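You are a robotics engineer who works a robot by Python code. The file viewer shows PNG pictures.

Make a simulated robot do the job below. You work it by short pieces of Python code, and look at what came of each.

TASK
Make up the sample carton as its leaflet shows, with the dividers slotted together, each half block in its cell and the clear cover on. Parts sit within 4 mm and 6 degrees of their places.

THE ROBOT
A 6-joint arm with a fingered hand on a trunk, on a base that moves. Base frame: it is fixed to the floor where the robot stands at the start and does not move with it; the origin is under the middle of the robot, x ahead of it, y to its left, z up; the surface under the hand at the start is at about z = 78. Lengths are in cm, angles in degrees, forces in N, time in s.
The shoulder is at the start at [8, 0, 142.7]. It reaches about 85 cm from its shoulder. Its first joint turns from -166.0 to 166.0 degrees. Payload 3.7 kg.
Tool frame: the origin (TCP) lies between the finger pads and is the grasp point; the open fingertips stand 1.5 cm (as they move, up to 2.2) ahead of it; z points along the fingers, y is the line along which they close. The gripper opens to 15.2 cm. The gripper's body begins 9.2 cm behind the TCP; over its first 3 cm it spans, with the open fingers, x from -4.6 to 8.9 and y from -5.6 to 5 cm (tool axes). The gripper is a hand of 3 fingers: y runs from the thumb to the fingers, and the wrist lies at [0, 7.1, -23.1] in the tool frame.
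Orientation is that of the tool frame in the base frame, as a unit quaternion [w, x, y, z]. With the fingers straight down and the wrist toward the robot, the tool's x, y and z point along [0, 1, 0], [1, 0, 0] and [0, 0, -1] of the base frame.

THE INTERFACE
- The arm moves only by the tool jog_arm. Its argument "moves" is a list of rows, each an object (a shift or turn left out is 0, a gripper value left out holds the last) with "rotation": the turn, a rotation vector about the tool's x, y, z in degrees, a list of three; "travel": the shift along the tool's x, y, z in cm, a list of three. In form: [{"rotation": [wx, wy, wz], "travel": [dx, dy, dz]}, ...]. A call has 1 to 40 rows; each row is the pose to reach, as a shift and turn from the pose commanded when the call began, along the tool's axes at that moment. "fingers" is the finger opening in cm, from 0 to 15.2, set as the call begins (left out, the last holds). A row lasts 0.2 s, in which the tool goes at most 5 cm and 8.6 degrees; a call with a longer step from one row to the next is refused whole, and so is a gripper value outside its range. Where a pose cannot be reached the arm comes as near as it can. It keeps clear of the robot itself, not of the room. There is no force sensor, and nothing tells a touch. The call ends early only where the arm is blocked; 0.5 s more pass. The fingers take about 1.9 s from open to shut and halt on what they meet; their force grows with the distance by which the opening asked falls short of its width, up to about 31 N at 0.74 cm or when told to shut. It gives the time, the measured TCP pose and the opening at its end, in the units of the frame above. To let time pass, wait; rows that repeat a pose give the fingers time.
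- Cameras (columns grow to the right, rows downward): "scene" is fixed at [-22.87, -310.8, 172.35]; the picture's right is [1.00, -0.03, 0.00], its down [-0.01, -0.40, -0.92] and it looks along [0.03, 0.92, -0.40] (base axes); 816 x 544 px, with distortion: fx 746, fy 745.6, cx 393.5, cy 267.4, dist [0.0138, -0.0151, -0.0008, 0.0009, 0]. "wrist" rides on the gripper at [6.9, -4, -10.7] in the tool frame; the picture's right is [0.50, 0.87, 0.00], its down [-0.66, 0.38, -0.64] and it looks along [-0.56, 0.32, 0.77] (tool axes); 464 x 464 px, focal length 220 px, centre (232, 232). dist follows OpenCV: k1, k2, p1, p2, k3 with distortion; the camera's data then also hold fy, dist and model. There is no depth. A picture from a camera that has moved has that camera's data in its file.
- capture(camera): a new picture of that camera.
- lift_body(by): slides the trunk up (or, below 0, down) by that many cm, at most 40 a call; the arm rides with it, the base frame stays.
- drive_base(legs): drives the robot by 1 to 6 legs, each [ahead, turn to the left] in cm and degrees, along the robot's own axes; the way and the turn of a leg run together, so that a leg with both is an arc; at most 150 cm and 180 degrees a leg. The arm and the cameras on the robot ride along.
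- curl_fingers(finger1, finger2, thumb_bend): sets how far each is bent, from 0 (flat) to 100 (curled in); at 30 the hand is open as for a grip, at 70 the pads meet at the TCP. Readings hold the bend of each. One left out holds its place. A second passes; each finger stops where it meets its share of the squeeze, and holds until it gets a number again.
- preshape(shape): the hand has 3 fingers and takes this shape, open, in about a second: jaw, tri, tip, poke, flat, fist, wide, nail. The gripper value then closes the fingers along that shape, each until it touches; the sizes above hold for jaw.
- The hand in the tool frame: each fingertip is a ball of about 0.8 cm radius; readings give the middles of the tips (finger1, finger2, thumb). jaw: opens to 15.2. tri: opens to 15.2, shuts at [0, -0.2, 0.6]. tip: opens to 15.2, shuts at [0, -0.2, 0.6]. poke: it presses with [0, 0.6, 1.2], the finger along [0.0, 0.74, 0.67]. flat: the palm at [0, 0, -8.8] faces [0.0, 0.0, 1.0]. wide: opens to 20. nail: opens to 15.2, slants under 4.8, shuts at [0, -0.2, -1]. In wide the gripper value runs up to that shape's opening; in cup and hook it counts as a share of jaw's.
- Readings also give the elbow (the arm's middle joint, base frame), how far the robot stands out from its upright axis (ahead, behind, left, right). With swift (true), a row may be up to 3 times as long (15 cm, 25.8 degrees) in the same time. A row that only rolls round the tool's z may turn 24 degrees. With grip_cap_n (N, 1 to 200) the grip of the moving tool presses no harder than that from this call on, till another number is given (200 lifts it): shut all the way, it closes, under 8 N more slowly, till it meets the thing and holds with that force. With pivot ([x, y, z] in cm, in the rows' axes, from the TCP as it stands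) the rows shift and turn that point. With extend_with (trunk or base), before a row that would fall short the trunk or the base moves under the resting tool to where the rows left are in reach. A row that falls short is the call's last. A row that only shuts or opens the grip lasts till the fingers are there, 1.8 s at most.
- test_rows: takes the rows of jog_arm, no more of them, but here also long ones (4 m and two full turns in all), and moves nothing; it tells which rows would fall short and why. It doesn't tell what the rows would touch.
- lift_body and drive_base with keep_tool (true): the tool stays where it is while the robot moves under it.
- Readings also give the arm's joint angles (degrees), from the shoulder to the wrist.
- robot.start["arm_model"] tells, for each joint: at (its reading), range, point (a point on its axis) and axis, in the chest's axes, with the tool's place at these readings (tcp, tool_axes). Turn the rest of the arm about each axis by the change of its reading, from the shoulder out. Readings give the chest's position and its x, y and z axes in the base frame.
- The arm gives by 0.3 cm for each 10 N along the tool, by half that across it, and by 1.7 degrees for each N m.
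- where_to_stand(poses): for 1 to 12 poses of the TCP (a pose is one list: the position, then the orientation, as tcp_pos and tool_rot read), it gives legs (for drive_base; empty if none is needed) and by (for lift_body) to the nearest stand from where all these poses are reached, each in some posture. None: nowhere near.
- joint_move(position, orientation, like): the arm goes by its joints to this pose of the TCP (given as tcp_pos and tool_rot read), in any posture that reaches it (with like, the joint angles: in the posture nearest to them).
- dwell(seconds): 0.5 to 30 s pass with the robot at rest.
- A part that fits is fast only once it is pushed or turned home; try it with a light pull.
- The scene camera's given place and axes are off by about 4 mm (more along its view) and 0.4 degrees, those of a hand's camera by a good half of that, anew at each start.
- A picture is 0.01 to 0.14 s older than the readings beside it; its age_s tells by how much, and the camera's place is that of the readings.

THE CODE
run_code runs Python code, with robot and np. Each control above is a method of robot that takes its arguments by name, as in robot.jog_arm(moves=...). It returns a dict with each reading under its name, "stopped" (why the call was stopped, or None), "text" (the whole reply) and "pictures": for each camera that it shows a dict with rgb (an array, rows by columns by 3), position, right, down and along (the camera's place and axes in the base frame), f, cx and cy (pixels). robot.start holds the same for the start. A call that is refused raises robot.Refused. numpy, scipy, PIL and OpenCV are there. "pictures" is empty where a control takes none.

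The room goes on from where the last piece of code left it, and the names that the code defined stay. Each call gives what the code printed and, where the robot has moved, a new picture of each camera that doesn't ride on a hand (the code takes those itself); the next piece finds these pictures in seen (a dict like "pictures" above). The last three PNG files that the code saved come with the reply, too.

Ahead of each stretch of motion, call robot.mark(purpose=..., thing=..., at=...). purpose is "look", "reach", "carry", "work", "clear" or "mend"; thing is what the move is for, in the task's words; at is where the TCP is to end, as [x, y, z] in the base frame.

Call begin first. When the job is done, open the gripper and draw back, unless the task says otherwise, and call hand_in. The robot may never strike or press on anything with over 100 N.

Request:
begin()

```text
The code runs in /workdir/runs/start0.
t: 0.0
tcp_pos: [42.76, 3.79, 79.68]
tool_rot: [0.0, 0.707, 0.707, 0.0]
opening: 15.18
shape: jaw
bend: [30.0, 30.0, 30.0]
fingertips: [[7.23, 4.19, 0.58], [-7.31, 4.13, 0.63], [0.02, -8.36, 0.57]]
joint angles: [-5.2, 25.3, 0.0, 49.0, 3.7, -114.2, 5.5]
elbow: [25.91, 1.56, 112.85]
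trunk travel left (down, up): [-78.7, 5.3]
robot x, y, heading: [0.22, 0.08, 0.1]
stands out: [55.1, 26.8, 30.4, 30.4]
chest position: [0.04, -0.03, 142.64]
chest axes: [[1.0, 0.0, 0.0003], [0.0, 1.0, 0.0], [-0.0003, 0.0, 1.0]]
at 0 s; pictures: scene
```

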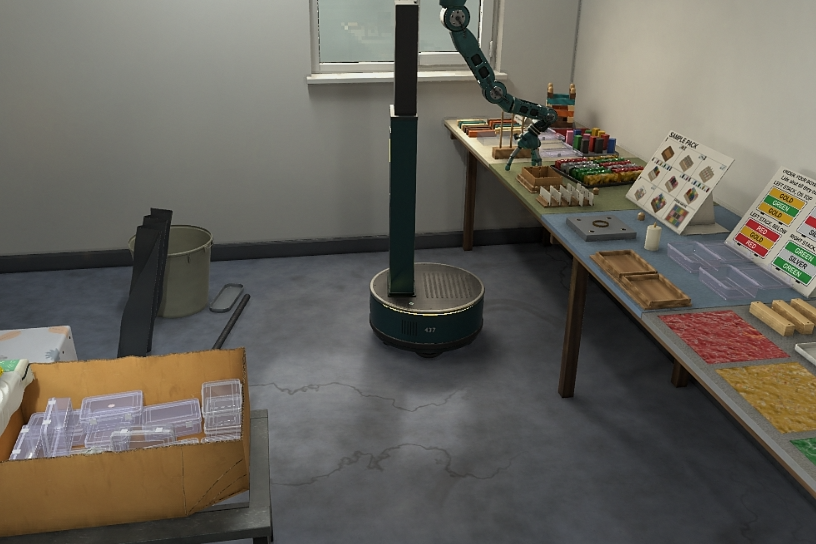

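```python
from PIL import Image
import cv2, json
print({k:v for k,v in robot.start.items() if k not in ('pictures','text')})
r=robot.capture(camera='scene'); sc=r['pictures']['scene']
print({k:v for k,v in sc.items() if k!='rgb'})
Image.fromarray(sc['rgb']).crop((430,70,816,330)).resize((1544,1040),Image.LANCZOS).save('a.png')
r=robot.capture(camera='wrist'); w=r['pictures']['wrist']
print({k:v for k,v in w.items() if k!='rgb'})
Image.fromarray(w['rgb']).resize((1160,1160),Image.LANCZOS).save('b.png')
```

```text
{'stopped': None, 't': 0.0, 'tcp_pos': [42.76, 3.79, 79.68], 'tool_rot': [0.0, 0.707, 0.707, 0.0], 'opening': 15.18, 'shape': 'jaw', 'bend': [30.0, 30.0, 30.0], 'fingertips': [[7.23, 4.19, 0.58], [-7.31, 4.13, 0.63], [0.02, -8.36, 0.57]], 'joint angles': [-5.2, 25.3, 0.0, 49.0, 3.7, -114.2, 5.5], 'elbow': [25.91, 1.56, 112.85], 'trunk travel left (down, up)': [-78.7, 5.3], 'robot x, y, heading': [0.22, 0.08, 0.1], 'stands out': [55.1, 26.8, 30.4, 30.4], 'chest position': [0.04, -0.03, 142.64], 'chest axes': [[1.0, 0.0, 0.0003], [0.0, 1.0, 0.0], [-0.0003, 0.0, 1.0]], 'arm_model': {'at': [-5.21, 25.25, 0.0, 48.99, 3.66, -114.16, 5.5], 'range': [[-164.0, 164.0], [-66.0, 124.0], [0.0, 0.0], [2.0, 147.0], [-164.0, 164.0], [-115.0, 55.0], [-172.0, 172.0]], 'point': [[8.04, 0.0, 9.83], [8.04, 0.0, 0.0], [12.39, 0.4, -9.26], [25.69, 1.61, -29.38], [32.77, 2.26, -35.03], [49.82, 3.81, -39.86], [45.31, 3.81, -45.22]], 'axis': [[-0.0003, 0.0, -1.0], [0.0908, -0.9959, 0.0], [0.0, 0.0, 0.0], [0.0908, -0.9959, 0.0], [0.9584, 0.0874, -0.2718], [0.0733, -0.9954, -0.0615], [-0.6439, -0.0002, -0.7651]], 'slides': [False, False, False, False, False, False, False], 'tcp': [42.72, 3.81, -62.91], 'tool_axes': [[0.0, 1.0, -0.0003], [1.0, 0.0, -0.0015], [-0.0015, -0.0003, -1.0]]}}
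{'position': array([ -22.87, -310.8 ,  172.35]), 'right': array([ 0.9996, -0.0286,  0.    ]), 'down': array([-0.0114, -0.3992, -0.9168]), 'along': array([ 0.0263,  0.9164, -0.3994]), 'f': 746.0, 'cx': 393.5, 'cy': 267.4, 'fy': 745.6, 'dist': array([ 0.0138, -0.0151, -0.0008,  0.0009,  0.    ]), 'model': 'radial', 'age_s': 0.049}
{'position': array([38.71, 10.6 , 90.48]), 'right': array([ 8.654e-01,  5.010e-01, -3.000e-04]), 'down': array([ 0.3833, -0.6616,  0.6445]), 'along': array([ 0.3227, -0.5579, -0.7646]), 'f': 220.3, 'cx': 232.0, 'cy': 232.0, 'age_s': 0.048}
at 0 s; pictures: a.png, b.png
```

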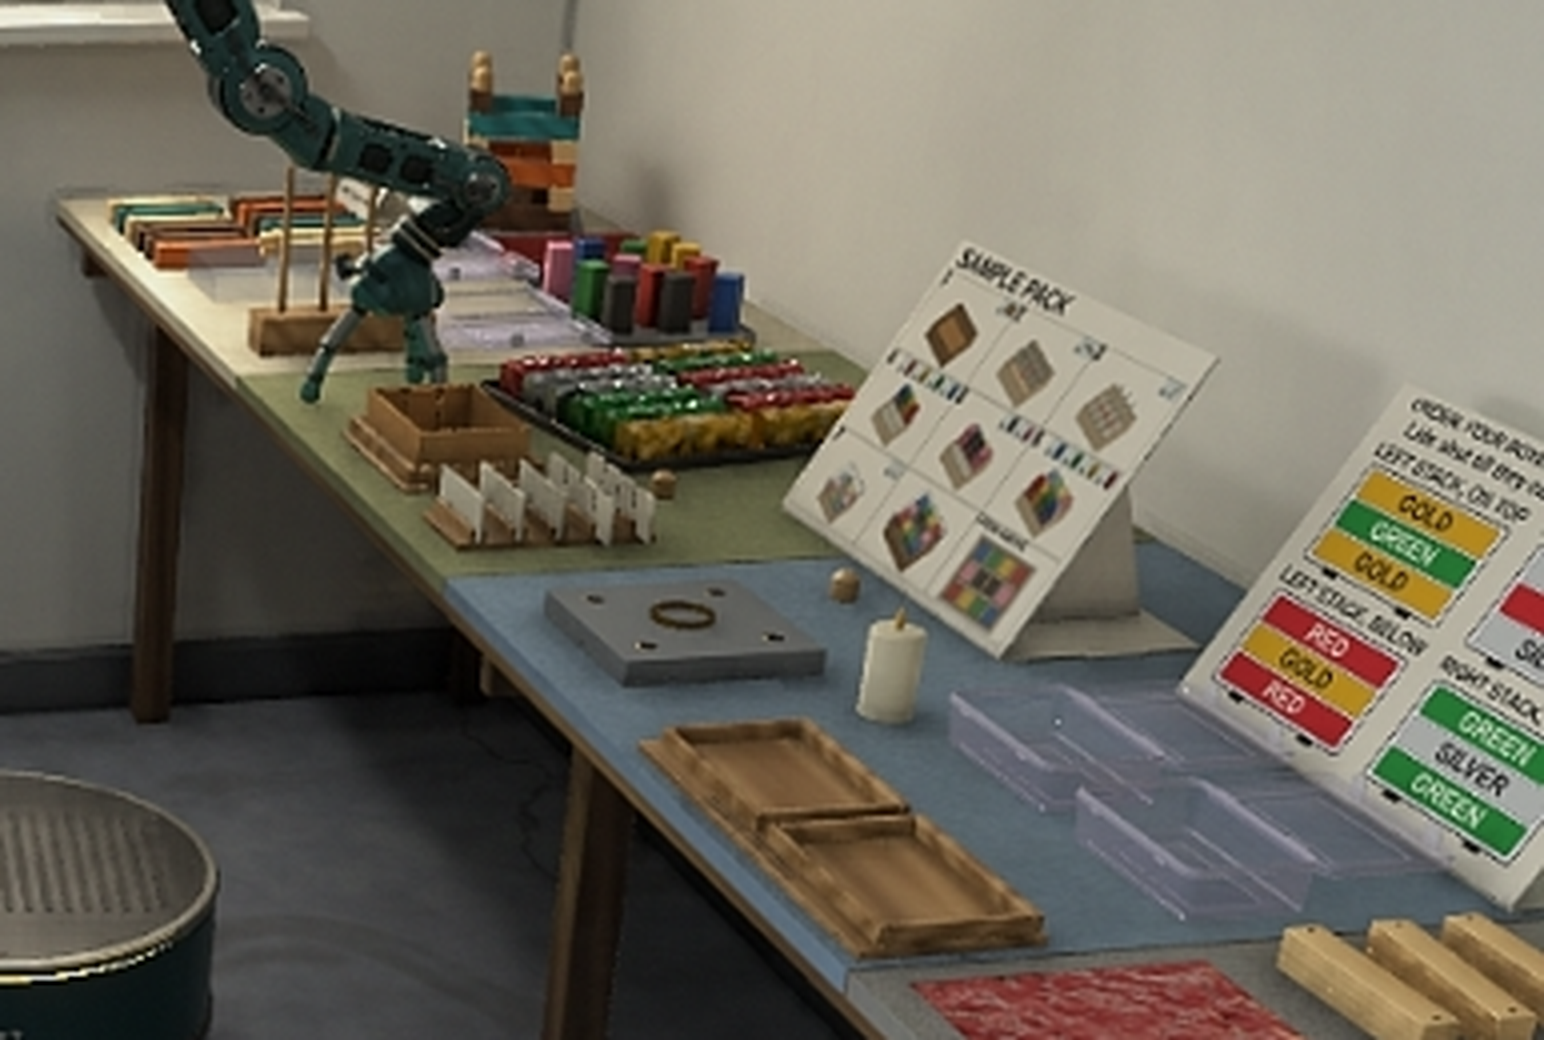

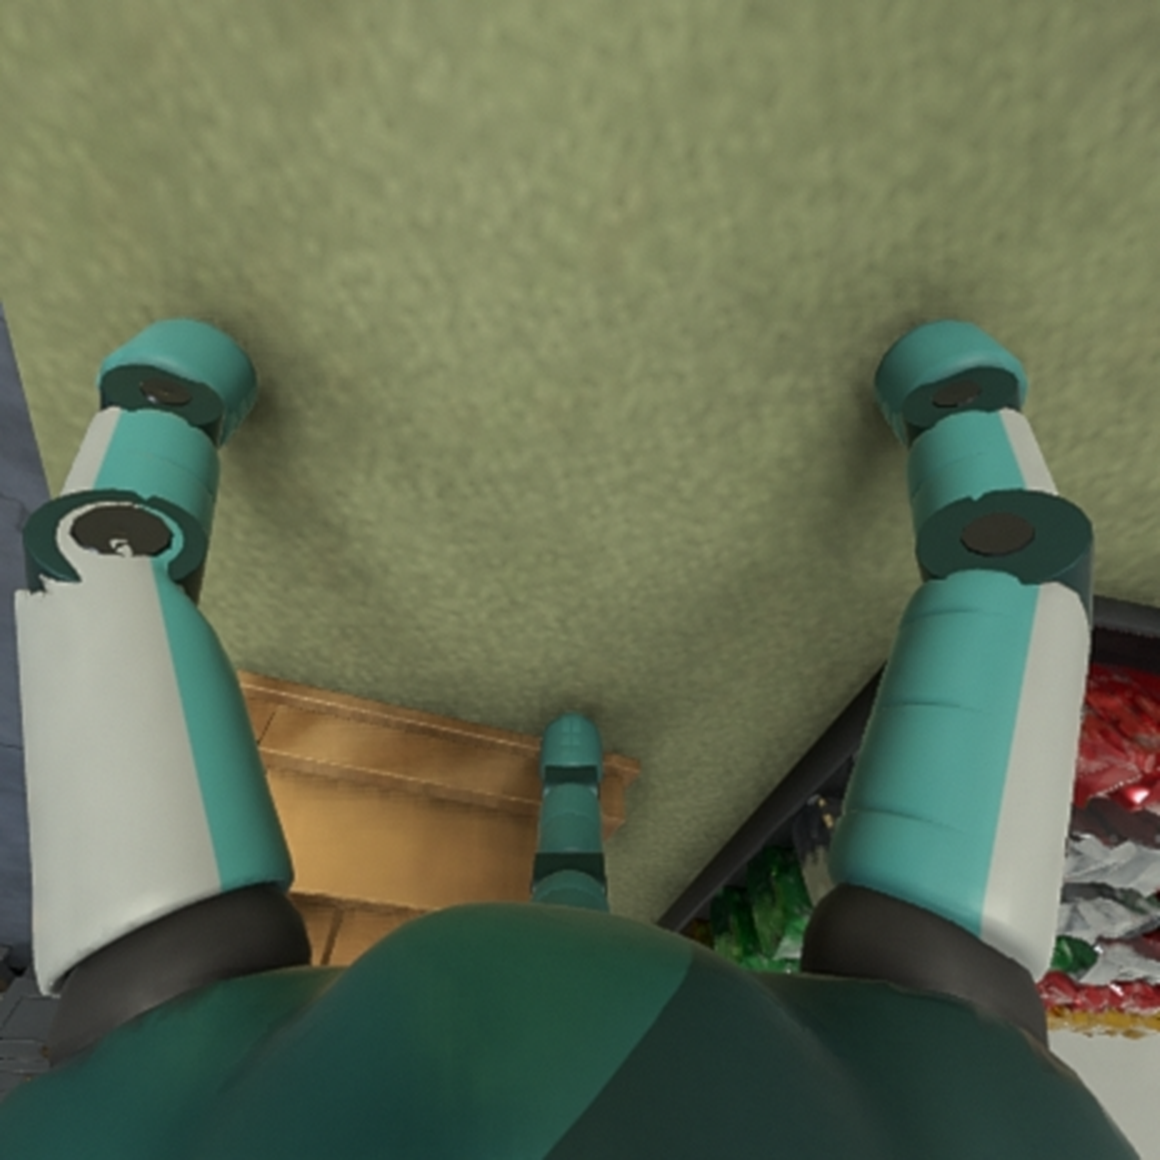

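```python
from scipy.spatial.transform import Rotation as Rot
def q2R(q): return Rot.from_quat([q[1],q[2],q[3],q[0]]).as_matrix()
def R2q(R):
    x,y,z,w=Rot.from_matrix(R).as_quat(); return [w,x,y,z]
def ray(c,u,v):
    if 'dist' in c:
        K=np.array([[c['f'],0,c['cx']],[0,c.get('fy',c['f']),c['cy']],[0,0,1]])
        a,b=cv2.undistortPoints(np.array([[[u,v]]],float),K,np.array(c['dist']))[0,0]
    else: a=(u-c['cx'])/c['f']; b=(v-c['cy'])/c['f']
    return a*np.array(c['right'])+b*np.array(c['down'])+np.array(c['along'])
def onz(c,u,v,z):
    d=ray(c,u,v); p=np.array(c['position']); return p+d*(z-p[2])/d[2]
def proj(c,P):
    P=np.atleast_2d(np.array(P,float))-np.array(c['position'])
    X=np.c_[P@np.array(c['right']),P@np.array(c['down']),P@np.array(c['along'])]
    if 'dist' in c:
        K=np.array([[c['f'],0,c['cx']],[0,c.get('fy',c['f']),c['cy']],[0,0,1]])
        return cv2.projectPoints(X,np.zeros(3),np.zeros(3),K,np.array(c['dist']))[0][:,0]
    return np.c_[c['cx']+c['f']*X[:,0]/X[:,2],c['cy']+c['f']*X[:,1]/X[:,2]]
def S(x,y,z=78): return np.round(onz(sc,430+x/4,70+y/4,z),1)
for n,p in dict(cartonbase_fl=(405,492),cb_bl=(345,435),rack_fl=(452,550),rack_fr=(655,540),rack_bl=(422,517),leaf_l=(783,508),leaf_r=(1000,657),blocks_fl=(600,345),blocks_fr=(755,338),cover=(445,347),cover2=(600,345),tedge1=(240,380),tedge2=(445,585),tedge3=(848,965),tray_fl=(625,470),tray_bl=(482,385),pegbase=(258,355),pegbase2=(250,340),bead=(662,497),bead2=(843,600),tower=(520,235),far=(57,203)).items(): print(n,S(*p))
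im=Image.fromarray(sc['rgb'])
im.crop((620,120,740,240)).resize((1200,1200),Image.BICUBIC).save('a.png')
im.crop((470,100,630,180)).resize((1600,800),Image.BICUBIC).save('b.png')
im.crop((505,155,615,215)).resize((1540,840),Image.BICUBIC).save('c.png')
```

```text
cartonbase_fl [ 42.  -19.6  78. ]
cb_bl [39.5  0.7 78. ]
rack_fl [ 42.9 -37.9  78. ]
rack_fr [ 63.4 -35.5  78. ]
rack_bl [ 42.1 -27.7  78. ]
leaf_l [ 78.9 -26.   78. ]
leaf_r [ 84.8 -68.1  78. ]
blocks_fl [76.6 36.7 78. ]
blocks_fr [96.1 39.2 78. ]
cover [57.9 36.4 78. ]
cover2 [76.6 36.7 78. ]
tedge1 [31.3 22.8 78. ]
tedge2 [ 40.1 -47.9  78. ]
tedge3 [  51.6 -126.9   78. ]
tray_fl [ 66.5 -12.8  78. ]
tray_bl [58.7 19.8 78. ]
pegbase [35.  33.5 78. ]
pegbase2 [35.1 40.3 78. ]
bead [ 67.8 -22.   78. ]
bead2 [ 76.  -53.1  78. ]
tower [80.4 94.2 78. ]
far [ 18.6 116.4  78. ]
at 0 s; pictures: a.png, b.png, c.png
```

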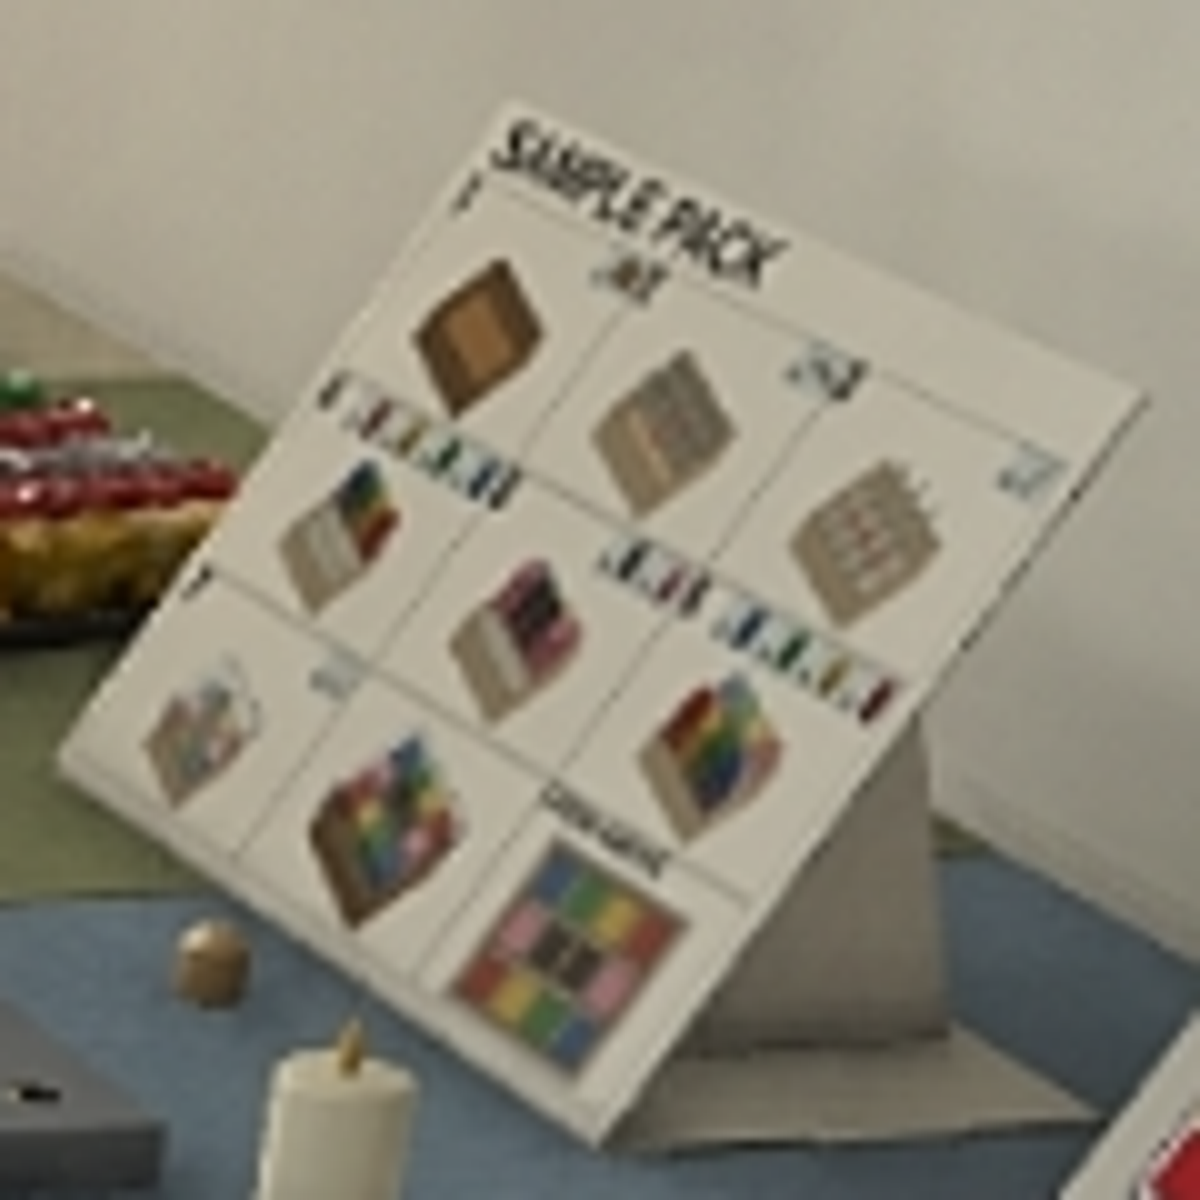

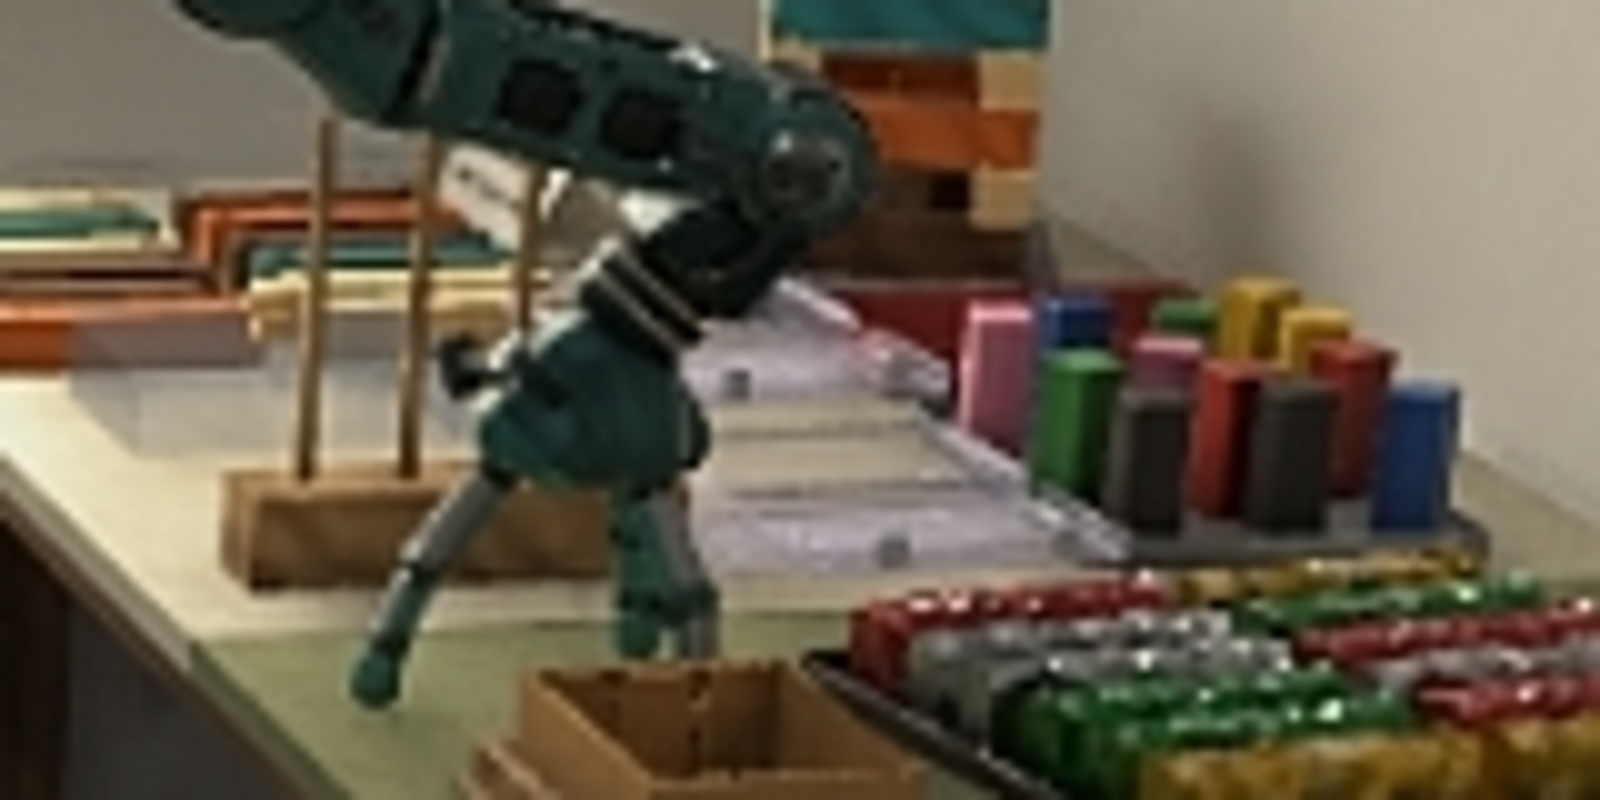

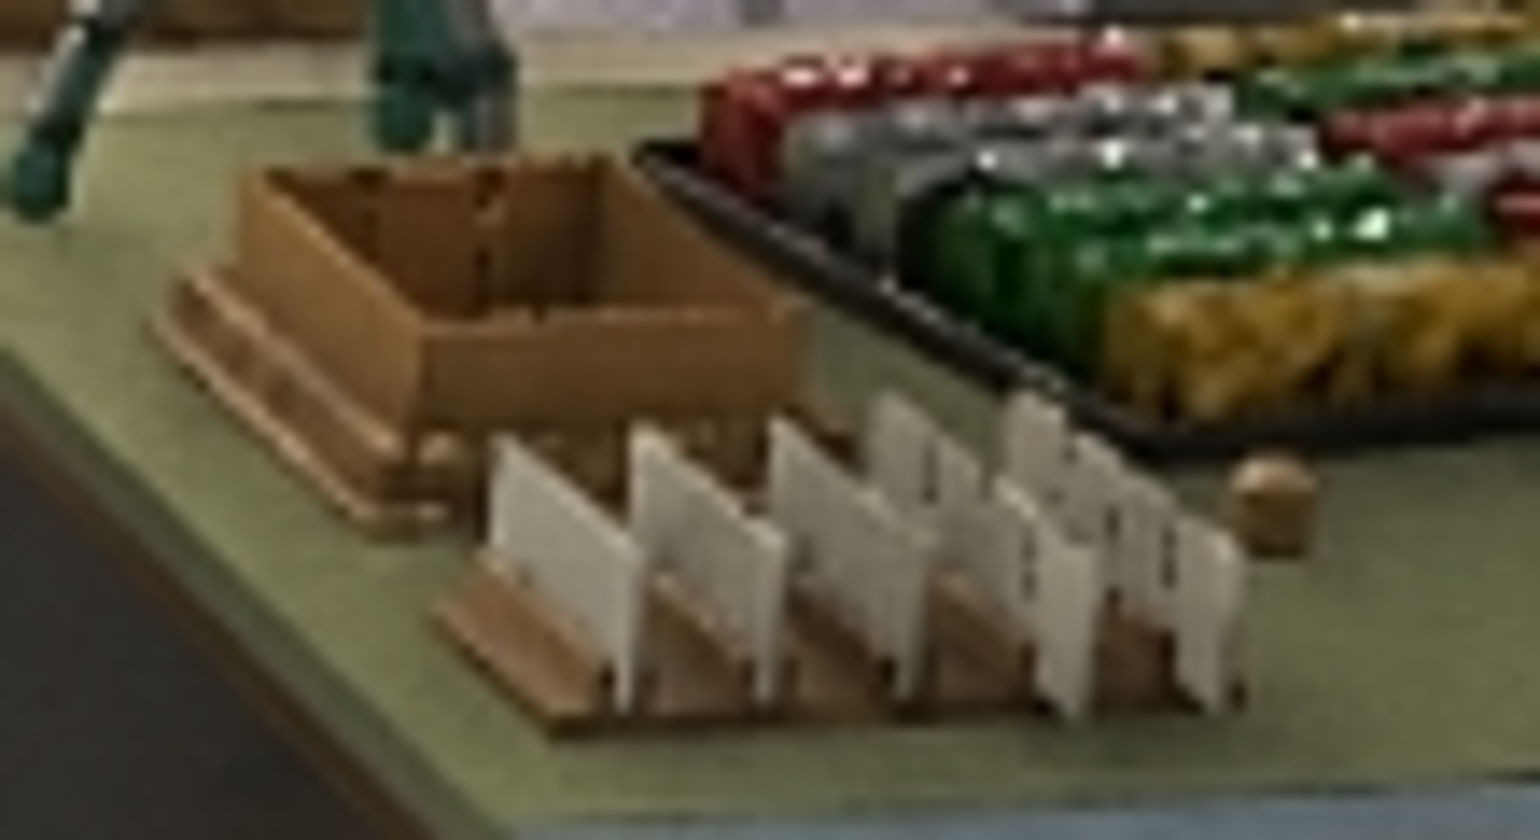

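```python
from scipy.optimize import least_squares
AM=robot.start['arm_model']
Q0=np.array(AM['at']); PT=np.array(AM['point']); AX=np.array(AM['axis']); RNG=np.array(AM['range'])
T0p=np.array(AM['tcp']); T0R=np.array(AM['tool_axes']).T
u_,_,vt_=np.linalg.svd(T0R); T0R=u_@vt_
IDX=[0,1,3,4,5,6]
def fk(q,full=False):
    R=np.eye(3); t=np.zeros(3); pts=[]
    for i in range(7):
        pts.append(R@PT[i]+t)
        if i==2: continue
        Ri=Rot.from_rotvec(AX[i]/np.linalg.norm(AX[i])*np.radians(q[i]-Q0[i])).as_matrix()
        ti=PT[i]-Ri@PT[i]
        t=R@ti+t; R=R@Ri
    if full: return R@T0p+t,R@T0R,pts
    return R@T0p+t,R@T0R
ST=dict(robot.start)
def chest(st=None):
    st=st or ST
    return np.array(st['chest position']),np.array(st['chest axes']).T
def ik(p,R,q0=None,ch=None):
    cp,cR=ch or chest()
    pl=cR.T@(np.array(p)-cp); Rl=cR.T@R
    q0=np.array(ST['joint angles'] if q0 is None else q0,float)
    def f(x):
        q=np.zeros(7); q[IDX]=x; a,B=fk(q)
        return np.r_[a-pl,30*Rot.from_matrix(B@Rl.T).as_rotvec()]
    lo,hi=RNG[IDX,0],RNG[IDX,1]
    s=least_squares(f,np.clip(q0[IDX],lo+.01,hi-.01),bounds=(lo,hi),max_nfev=60)
    q=np.zeros(7); q[IDX]=s.x
    return q,np.linalg.norm(s.fun)
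RD=np.array([[0,1,0],[1,0,0],[0,0,-1]],float).T
def Rz(a): return Rot.from_euler('z',a,degrees=True).as_matrix()
def Ry(a): return Rot.from_euler('y',a,degrees=True).as_matrix()
def Rx(a): return Rot.from_euler('x',a,degrees=True).as_matrix()
def down(yaw): return Rz(yaw)@RD
np.set_printoptions(precision=2,suppress=True,linewidth=170)
print(PT, np.linalg.norm(PT[3]-PT[1]),np.linalg.norm(PT[5]-PT[3]))
for P in [(48,-10,85),(48,-10,100),(52,-33,85),(52,-33,98)]:
    for sgn in (1,-1):
        q=None
        for y in range(0,200,22):
            q,e=ik(P,down(sgn*y+8),q)
            print(P,sgn*y+8,np.round(q),round(e,2))
```

```text
[[  8.04   0.     9.83]
 [  8.04   0.     0.  ]
 [ 12.39   0.4   -9.26]
 [ 25.69   1.61 -29.38]
 [ 32.77   2.26 -35.03]
 [ 49.82   3.81 -39.86]
 [ 45.31   3.81 -45.22]] 34.311790976281024 26.39938067455371
(48, -10, 85) 8 [  11.   36.    0.   41.  -13. -115.  -20.] 0.06
(48, -10, 85) 30 [   8.   32.    0.   49.  -25. -112.  -41.] 0.0
(48, -10, 85) 52 [   6.   27.    0.   58.  -34. -106.  -61.] 0.0
(48, -10, 85) 74 [  4.  22.   0.  67. -39. -96. -80.] 0.0
(48, -10, 85) 96 [  4.  16.   0.  75. -39. -85. -99.] 0.0
(48, -10, 85) 118 [   6.   12.    0.   82.  -34.  -72. -119.] 0.0
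(48, -10, 85) 140 [   9.    9.    0.   86.  -22.  -61. -144.] 0.0
(48, -10, 85) 162 [  12.    7.    0.   88.   -6.  -55. -172.] 0.58
(48, -10, 85) 184 [   2.    5.    0.   86.  -12.  -50. -172.] 9.07
(48, -10, 85) 206 [  -7.    1.    0.   83.  -22.  -39. -172.] 17.0
(48, -10, 85) 8 [  11.   36.    0.   41.  -13. -115.  -20.] 0.06
(48, -10, 85) -14 [  14.   39.    0.   36.   -0. -115.   -0.] 0.17
(48, -10, 85) -36 [  17.   36.    0.   41.   13. -115.   20.] 0.06
(48, -10, 85) -58 [  20.   32.    0.   49.   25. -112.   41.] 0.0
(48, -10, 85) -80 [  22.   27.    0.   58.   34. -106.   61.] 0.0
(48, -10, 85) -102 [ 24.  22.   0.  67.  39. -96.  80.] 0.0
(48, -10, 85) -124 [ 24.  16.   0.  75.  39. -85.  99.] 0.0
(48, -10, 85) -146 [ 22.  12.   0.  82.  34. -72. 119.] 0.0
(48, -10, 85) -168 [ 19.   9.   0.  86.  22. -61. 144.] 0.0
(48, -10, 85) -190 [ 16.   7.   0.  88.   6. -55. 172.] 0.57
(48, -10, 100) 8 [  11.   67.    0.    2.  -13. -115.  -20.] 6.85
(48, -10, 100) 30 [   8.   67.    0.    2.  -24. -110.  -38.] 7.78
(48, -10, 100) 52 [   5.   66.    0.    2.  -33. -102.  -55.] 9.24
(48, -10, 100) 74 [  4.  66.   0.   2. -39. -93. -71.] 11.09
(48, -10, 100) 96 [  3.  65.   0.   2. -42. -81. -88.] 13.16
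(48, -10, 100) 118 [   4.   65.    0.    2.  -39.  -68. -108.] 15.18
(48, -10, 100) 140 [   8.   65.    0.    2.  -28.  -55. -134.] 16.8
(48, -10, 100) 162 [  13.   66.    0.    2.   -5.  -48. -172.] 17.57
(48, -10, 100) 184 [   5.   64.    0.    2.  -13.  -45. -172.] 19.74
(48, -10, 100) 206 [  -3.   60.    0.    2.  -22.  -39. -172.] 24.56
(48, -10, 100) 8 [  11.   67.    0.    2.  -13. -115.  -20.] 6.85
(48, -10, 100) -14 [  14.   67.    0.    2.   -0. -115.   -0.] 6.62
(48, -10, 100) -36 [  17.   67.    0.    2.   13. -115.   19.] 6.85
(48, -10, 100) -58 [  20.   67.    0.    2.   24. -110.   38.] 7.78
(48, -10, 100) -80 [  23.   66.    0.    2.   33. -103.   55.] 9.24
(48, -10, 100) -102 [ 24.  66.   0.   2.  39. -93.  71.] 11.1
(48, -10, 100) -124 [ 25.  65.   0.   2.  42. -81.  88.] 13.17
(48, -10, 100) -146 [ 24.  65.   0.   2.  39. -68. 108.] 15.19
(48, -10, 100) -168 [ 20.  65.   0.   2.  28. -55. 134.] 16.8
(48, -10, 100) -190 [ 15.  66.   0.   2.   5. -48. 172.] 17.57
(52, -33, 85) 8 [ 32.  53.   0.  13. -25. -91. -35.] 6.92
(52, -33, 85) 30 [ 31.  52.   0.  13. -34. -83. -51.] 5.55
(52, -33, 85) 52 [ 30.  51.   0.  13. -41. -72. -66.] 3.85
(52, -33, 85) 74 [ 30.  50.   0.  13. -46. -60. -81.] 2.04
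(52, -33, 85) 96 [ 31.  50.   0.  13. -45. -46. -99.] 0.34
(52, -33, 85) 118 [  33.   54.    0.    2.  -44.  -27. -117.] 0.67
(52, -33, 85) 140 [  36.   54.    0.    2.   -8.  -17. -170.] 1.22
(52, -33, 85) 162 [  31.   52.    0.    2.  -18.  -13. -172.] 7.28
(52, -33, 85) 184 [  28.   47.    0.    2.  -34.   -2. -172.] 13.91
(52, -33, 85) 206 [  44.   51.    0.   11. -133.   55.  -95.] 1.53
(52, -33, 85) 8 [ 32.  53.   0.  13. -25. -91. -35.] 6.92
(52, -33, 85) -14 [ 34.  54.   0.  13. -13. -96. -18.] 7.82
(52, -33, 85) -36 [ 37.  54.   0.  13.  -1. -98.  -1.] 8.15
(52, -33, 85) -58 [ 39.  54.   0.  13.  12. -97.  17.] 7.87
(52, -33, 85) -80 [ 41.  53.   0.  13.  24. -91.  34.] 7.01
(52, -33, 85) -102 [ 43.  53.   0.  13.  33. -83.  50.] 5.67
(52, -33, 85) -124 [ 44.  52.   0.  13.  41. -73.  65.] 3.99
(52, -33, 85) -146 [ 44.  51.   0.  13.  45. -61.  80.] 2.17
(52, -33, 85) -168 [ 43.  50.   0.  13.  46. -47.  98.] 0.46
(52, -33, 85) -190 [ 41.  54.   0.   2.  45. -28. 114.] 0.59
(52, -33, 98) 8 [  32.   64.    0.   13.  -26. -106.  -41.] 2.49
(52, -33, 98) 30 [ 30.  64.   0.  13. -34. -97. -59.] 0.97
(52, -33, 98) 52 [ 30.  68.   0.   2. -40. -81. -71.] 0.68
(52, -33, 98) 74 [ 30.  67.   0.   2. -43. -69. -88.] 2.7
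(52, -33, 98) 96 [  31.   67.    0.    2.  -40.  -55. -107.] 4.59
(52, -33, 98) 118 [  33.   67.    0.    2.  -29.  -43. -134.] 6.02
(52, -33, 98) 140 [  36.   67.    0.    2.   -6.  -36. -172.] 6.66
(52, -33, 98) 162 [  30.   65.    0.    2.  -15.  -33. -172.] 11.29
(52, -33, 98) 184 [  24.   60.    0.    2.  -27.  -24. -172.] 18.52
(52, -33, 98) 206 [  41.   65.    0.    2. -139.   55.  -85.] 5.54
(52, -33, 98) 8 [  32.   64.    0.   13.  -26. -106.  -41.] 2.49
(52, -33, 98) -14 [  34.   65.    0.   13.  -14. -112.  -22.] 3.48
(52, -33, 98) -36 [  37.   65.    0.   13.   -1. -114.   -1.] 3.84
(52, -33, 98) -58 [  39.   65.    0.   13.   13. -112.   20.] 3.53
(52, -33, 98) -80 [  41.   64.    0.   13.   25. -106.   39.] 2.58
(52, -33, 98) -102 [ 43.  64.   0.  13.  34. -98.  57.] 1.1
(52, -33, 98) -124 [ 44.  68.   0.   2.  40. -82.  70.] 0.52
(52, -33, 98) -146 [ 44.  67.   0.   2.  43. -70.  86.] 2.55
(52, -33, 98) -168 [ 43.  67.   0.   2.  41. -56. 106.] 4.46
(52, -33, 98) -190 [ 41.  67.   0.   2.  30. -44. 132.] 5.94
at 0 s; pictures: none, as the robot has not moved
```

```python
def ony(c,u,v,y):
    d=ray(c,u,v); p=np.array(c['position']); return p+d*(y-p[1])/d[1]
im.crop((350,0,620,420)).resize((810,1260),Image.LANCZOS).save('a.png')
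print('leg1',onz(sc,566,397,0),'leg2',onz(sc,468,250,0),'leg3',onz(sc,679,386,0))
print('col',ony(sc,390,200,-6),ony(sc,416,200,-6),ony(sc,395,50,-5),ony(sc,418,50,-5),ony(sc,404,117,-6))
print('base',ony(sc,370,290,0),ony(sc,485,288,0))
for p in [(470+305/10,100+475/10),(470+325/10,100+115/10),(470+408/10,100+475/10),(470+528/10,100+170/10)]: print('peg',ony(sc,*p,36))
im.crop((430,70,600,180)).resize((1530,990),Image.BICUBIC).save('b.png')
```

```text
leg1 [ 55.84 -51.5    0.  ] leg2 [ 34.73 109.96   0.  ] leg3 [105.52 -44.51   0.  ]
col [-15.63  -6.    71.07] [-4.47 -6.   70.96] [-13.53  -5.   133.09] [ -4.4   -5.   133.05] [ -9.83  -6.   106.69]
base [-24.77   0.    25.67] [28.32  0.   25.98]
peg [37.97 36.   82.79]
peg [37.91 36.   99.89]
peg [42.89 36.   82.74]
peg [47.59 36.   97.24]
at 0 s; pictures: a.png, b.png
```

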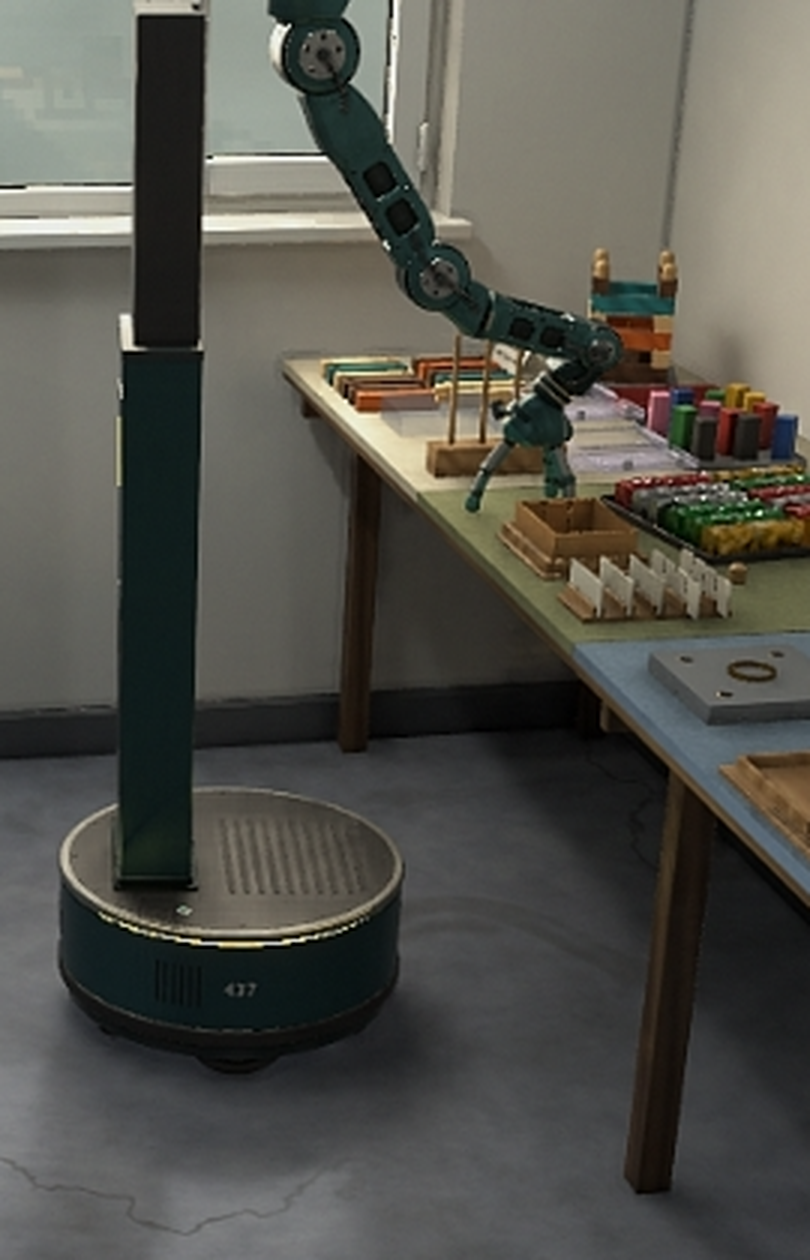

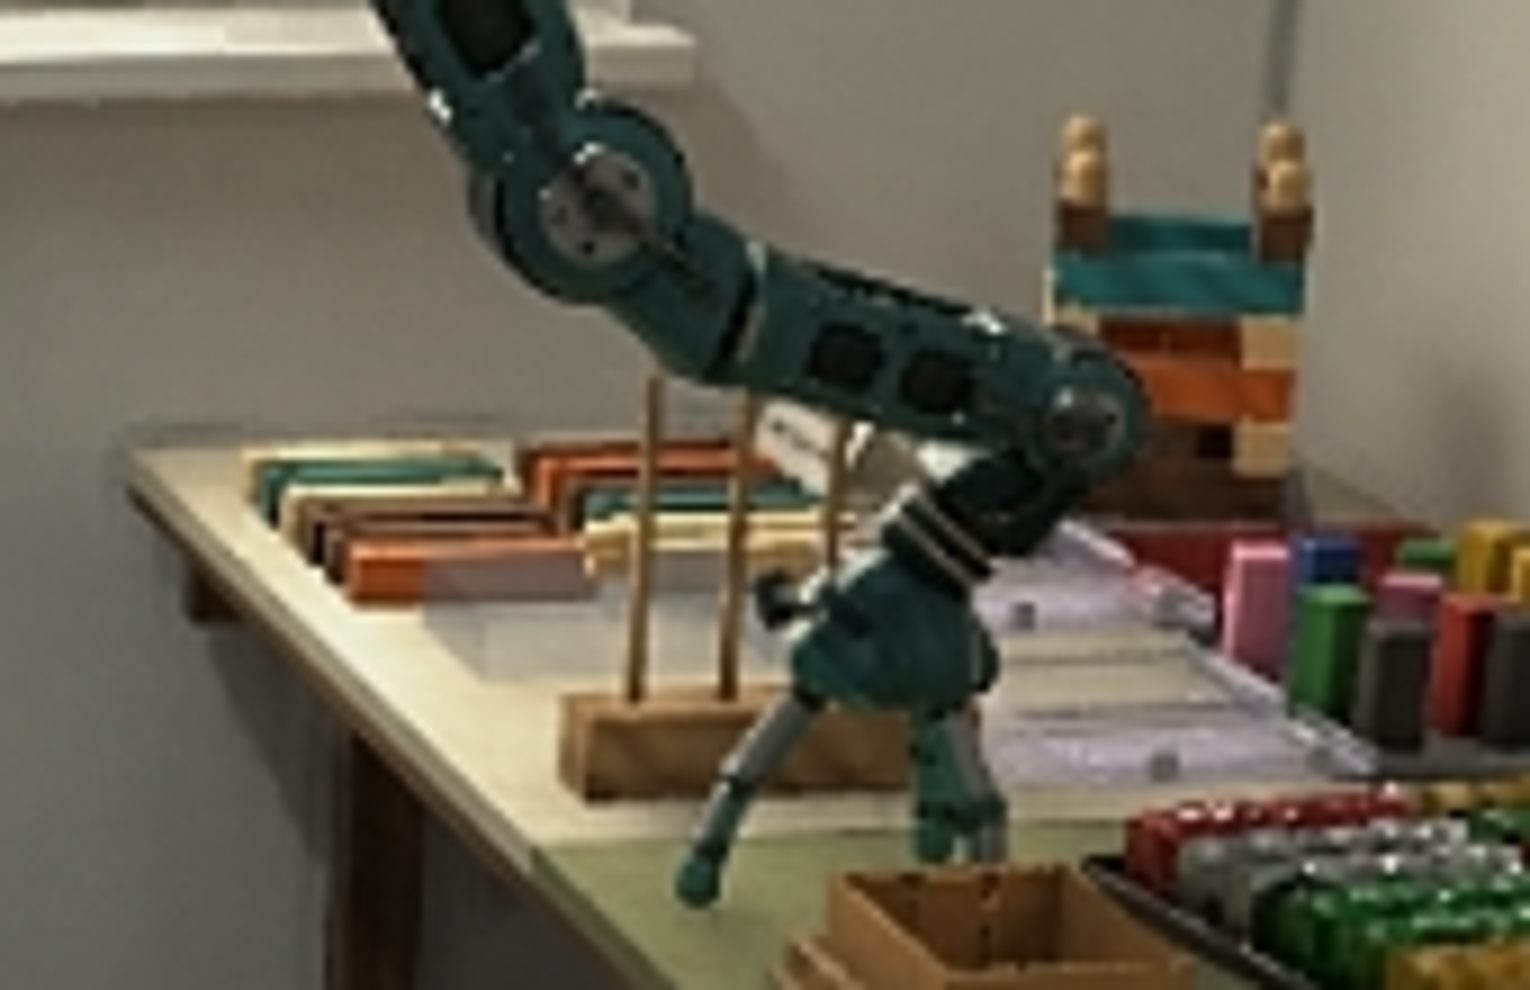

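```python
from scipy.spatial.transform import Slerp
CMD=[np.array(ST['tcp_pos'],float),q2R(ST['tool_rot'])]
LOG=[]
def upd(r):
    global ST
    for k,v in r.items():
        if k not in('pictures','text'): ST[k]=v
    return r
def meas(): return np.array(ST['tcp_pos'],float),q2R(ST['tool_rot'])
def resync(): CMD[0],CMD[1]=meas()
def yawtilt(R):
    return np.degrees(np.arctan2(R[1,1],R[0,1])), np.degrees(np.arcsin(R[:2,2]))
def show(r=None):
    p,R=meas(); y,t=yawtilt(R)
    print('t',ST['t'],'stop',ST.get('stopped'),'p',p,'d',p-CMD[0],'yaw %.1f'%y,'zax',t,'dR',np.degrees(Rot.from_matrix(R@CMD[1].T).as_rotvec()),'open',ST['opening'],'q',ST['joint angles'],'elb',ST['elbow'])
def path(wps,v=4.0,w=7.5,blend=3.0,acc=3,start=None):
    # polyline through wps [(p,R)], corners rounded, eased at both ends
    P=[start or (CMD[0],CMD[1])]+[(np.array(p,float),R) for p,R in wps]
    ps=[P[0][0]];qs=[Rot.from_matrix(P[0][1]).as_quat()]
    for a,b in zip(P[:-1],P[1:]):
        d=np.linalg.norm(b[0]-a[0]); ang=np.degrees(Rot.from_matrix(b[1]@a[1].T).magnitude())
        n=max(2,int(max(d,ang*v/w)/0.05))
        sl=Slerp([0,1],Rot.from_matrix([a[1],b[1]]))
        s=np.linspace(0,1,n+1)[1:]
        ps+=list(a[0]+s[:,None]*(b[0]-a[0])); qs+=list(sl(s).as_quat())
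    ps=np.array(ps);qs=np.array(qs)
    for i in range(1,len(qs)):
        if qs[i]@qs[i-1]<0: qs[i]*=-1
    k=int(blend/0.05)
    if k>0 and len(P)>2:
        X=np.c_[ps,qs]; C=np.vstack([np.zeros(7),np.cumsum(X,0)]); N=len(X); i=np.arange(N); h=np.minimum(k,np.minimum(i,N-1-i))
        X=(C[i+h+1]-C[i-h])/(2*h+1)[:,None]; ps=X[:,:3]; qs=X[:,3:]/np.linalg.norm(X[:,3:],axis=1)[:,None]
    rr=Rot.from_quat(qs)
    c=np.maximum(np.linalg.norm(np.diff(ps,axis=0),axis=1)/v,np.degrees((rr[1:]*rr[:-1].inv()).magnitude())/w)
    c=np.r_[0,np.cumsum(c+1e-9)]; L=c[-1]
    n=1
    while True:
        wt=np.minimum(1,np.minimum(np.arange(1,n+1),np.arange(n,0,-1))/acc)
        if wt.sum()>=L: break
        n+=1
    s=np.cumsum(wt)/wt.sum()*L
    out=[]
    for x in s:
        j=min(len(c)-1,max(1,np.searchsorted(c,x))); f=np.clip((x-c[j-1])/(c[j]-c[j-1]),0,1)
        qq=qs[j-1]*(1-f)+qs[j]*f
        out.append((ps[j-1]*(1-f)+ps[j]*f,Rot.from_quat(qq).as_matrix()))
    return out
def rows(poses):
    p0,R0=CMD
    return [dict(travel=[float(x) for x in R0.T@(p-p0)],rotation=[float(x) for x in np.degrees(Rot.from_matrix(R0.T@R).as_rotvec())]) for p,R in poses]
def check(poses,q=None,ch=None,verbose=True):
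    q=np.array(ST['joint angles'] if q is None else q); Q=[];E=[]
    for p,R in poses:
        q,e=ik(p,R,q,ch); Q.append(q);E.append(e)
    Q=np.array(Q)
    if verbose: print('n',len(poses),'maxerr %.2f'%max(E),'qmin',Q.min(0).round(),'qmax',Q.max(0).round(),'end',Q[-1].round())
    return Q,np.array(E)
def run(poses,**kw):
    r=None
    for i in range(0,len(poses),40):
        ch=poses[i:i+40]
        r=upd(robot.jog_arm(moves=rows(ch),**kw))
        CMD[0],CMD[1]=np.array(ch[-1][0]),ch[-1][1]
        if r['stopped']:
            print('STOPPED',r['stopped']); print(r['text']); break
    show(); return r
def go(wps,v=4.0,w=7.5,blend=3.0,acc=3,**kw): return run(path(wps,v,w,blend,acc),**kw)
PICS={}
def snap(name,scale=2.5,save=True):
    r=robot.capture(camera='wrist'); c=dict(r['pictures']['wrist']); c['tcp']=meas(); c['tips']=np.array(ST['fingertips']); PICS[name]=c
    if save: Image.fromarray(c['rgb']).resize((int(464*scale),)*2,Image.LANCZOS).save(name+'.png')
    return c
CAMP=np.array([6.9,-4,-10.7]); 
PICS['start']=dict(w,tcp=meas())
CAMR=meas()[1].T@np.c_[w['right'],w['down'],w['along']]; CAMP=meas()[1].T@(w['position']-meas()[0]); print(CAMP,CAMR)
def vcam(p,R):
    A=R@CAMR; return dict(position=np.array(p)+R@CAMP,right=A[:,0],down=A[:,1],along=A[:,2],f=220.3,cx=232,cy=232)
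for P,R in [((42,-8,94),Ry(-10)@down(50)),((44,-12,95),Ry(-12)@down(45)),((44,-12,95),down(68))]:
    ps=path([((42.8,3.8,88),Ry(-8)@down(10)),(P,R)]); check(ps)
    print(proj(vcam(P,R),[(42,-3,83),(54,-3,83),(42,-17,83),(55,-17,83),(42,-37,82),(60,-37,84),(60,-24,84),(89,-46,92)]).round().tolist())
print(robot.test_rows(moves=rows(ps))['text'])
```

```text
[  6.81  -4.05 -10.8 ] [[ 0.5  -0.66 -0.56]
 [ 0.87  0.38  0.32]
 [ 0.   -0.64  0.76]]
n 10 maxerr 7.36 qmin [  -7.    7.    0.   52.  -36. -115.  -70.] qmax [   7.   24.    0.  104.    3. -115.    5.] end [   7.    7.    0.  104.  -36. -115.  -70.]
[[284.0, 121.0], [283.0, 214.0], [139.0, 148.0], [184.0, 232.0], [-29.0, 175.0], [78.0, 272.0], [151.0, 263.0], [113.0, 362.0]]
n 9 maxerr 7.21 qmin [  -7.   10.    0.   52.  -34. -115.  -70.] qmax [  13.   24.    0.  100.    3. -115.    4.] end [  13.   12.    0.  100.  -34. -115.  -70.]
[[327.0, 67.0], [319.0, 181.0], [168.0, 117.0], [213.0, 211.0], [0.0, 165.0], [108.0, 261.0], [181.0, 246.0], [146.0, 351.0]]
n 12 maxerr 7.42 qmin [  -7.   15.    0.   52.  -44. -115.  -95.] qmax [   8.   24.    0.   95.    3. -115.    4.] end [   8.   17.    0.   95.  -44. -115.  -95.]
[[325.0, 140.0], [288.0, 231.0], [184.0, 119.0], [184.0, 226.0], [-40.0, 82.0], [33.0, 243.0], [132.0, 252.0], [19.0, 379.0]]
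would fall short: row 1, 2, 3, 4, 5, 6, 7, 8, 9, 10, 11, 12 (row 1: joint 5 at its end (1 is at the shoulder); short by 1.0 cm and 1.0 degrees; the last pose is in reach with the trunk moved by 5.0 cm; with extend_with the robot looks for a place from which the rows are in reach)
fingertips at the last pose, as now bent (base frame): [[38.8, -5.4, 94.5], [52.3, -10.8, 94.5], [40.8, -19.8, 94.5]]
at 0 s; pictures: scene
```

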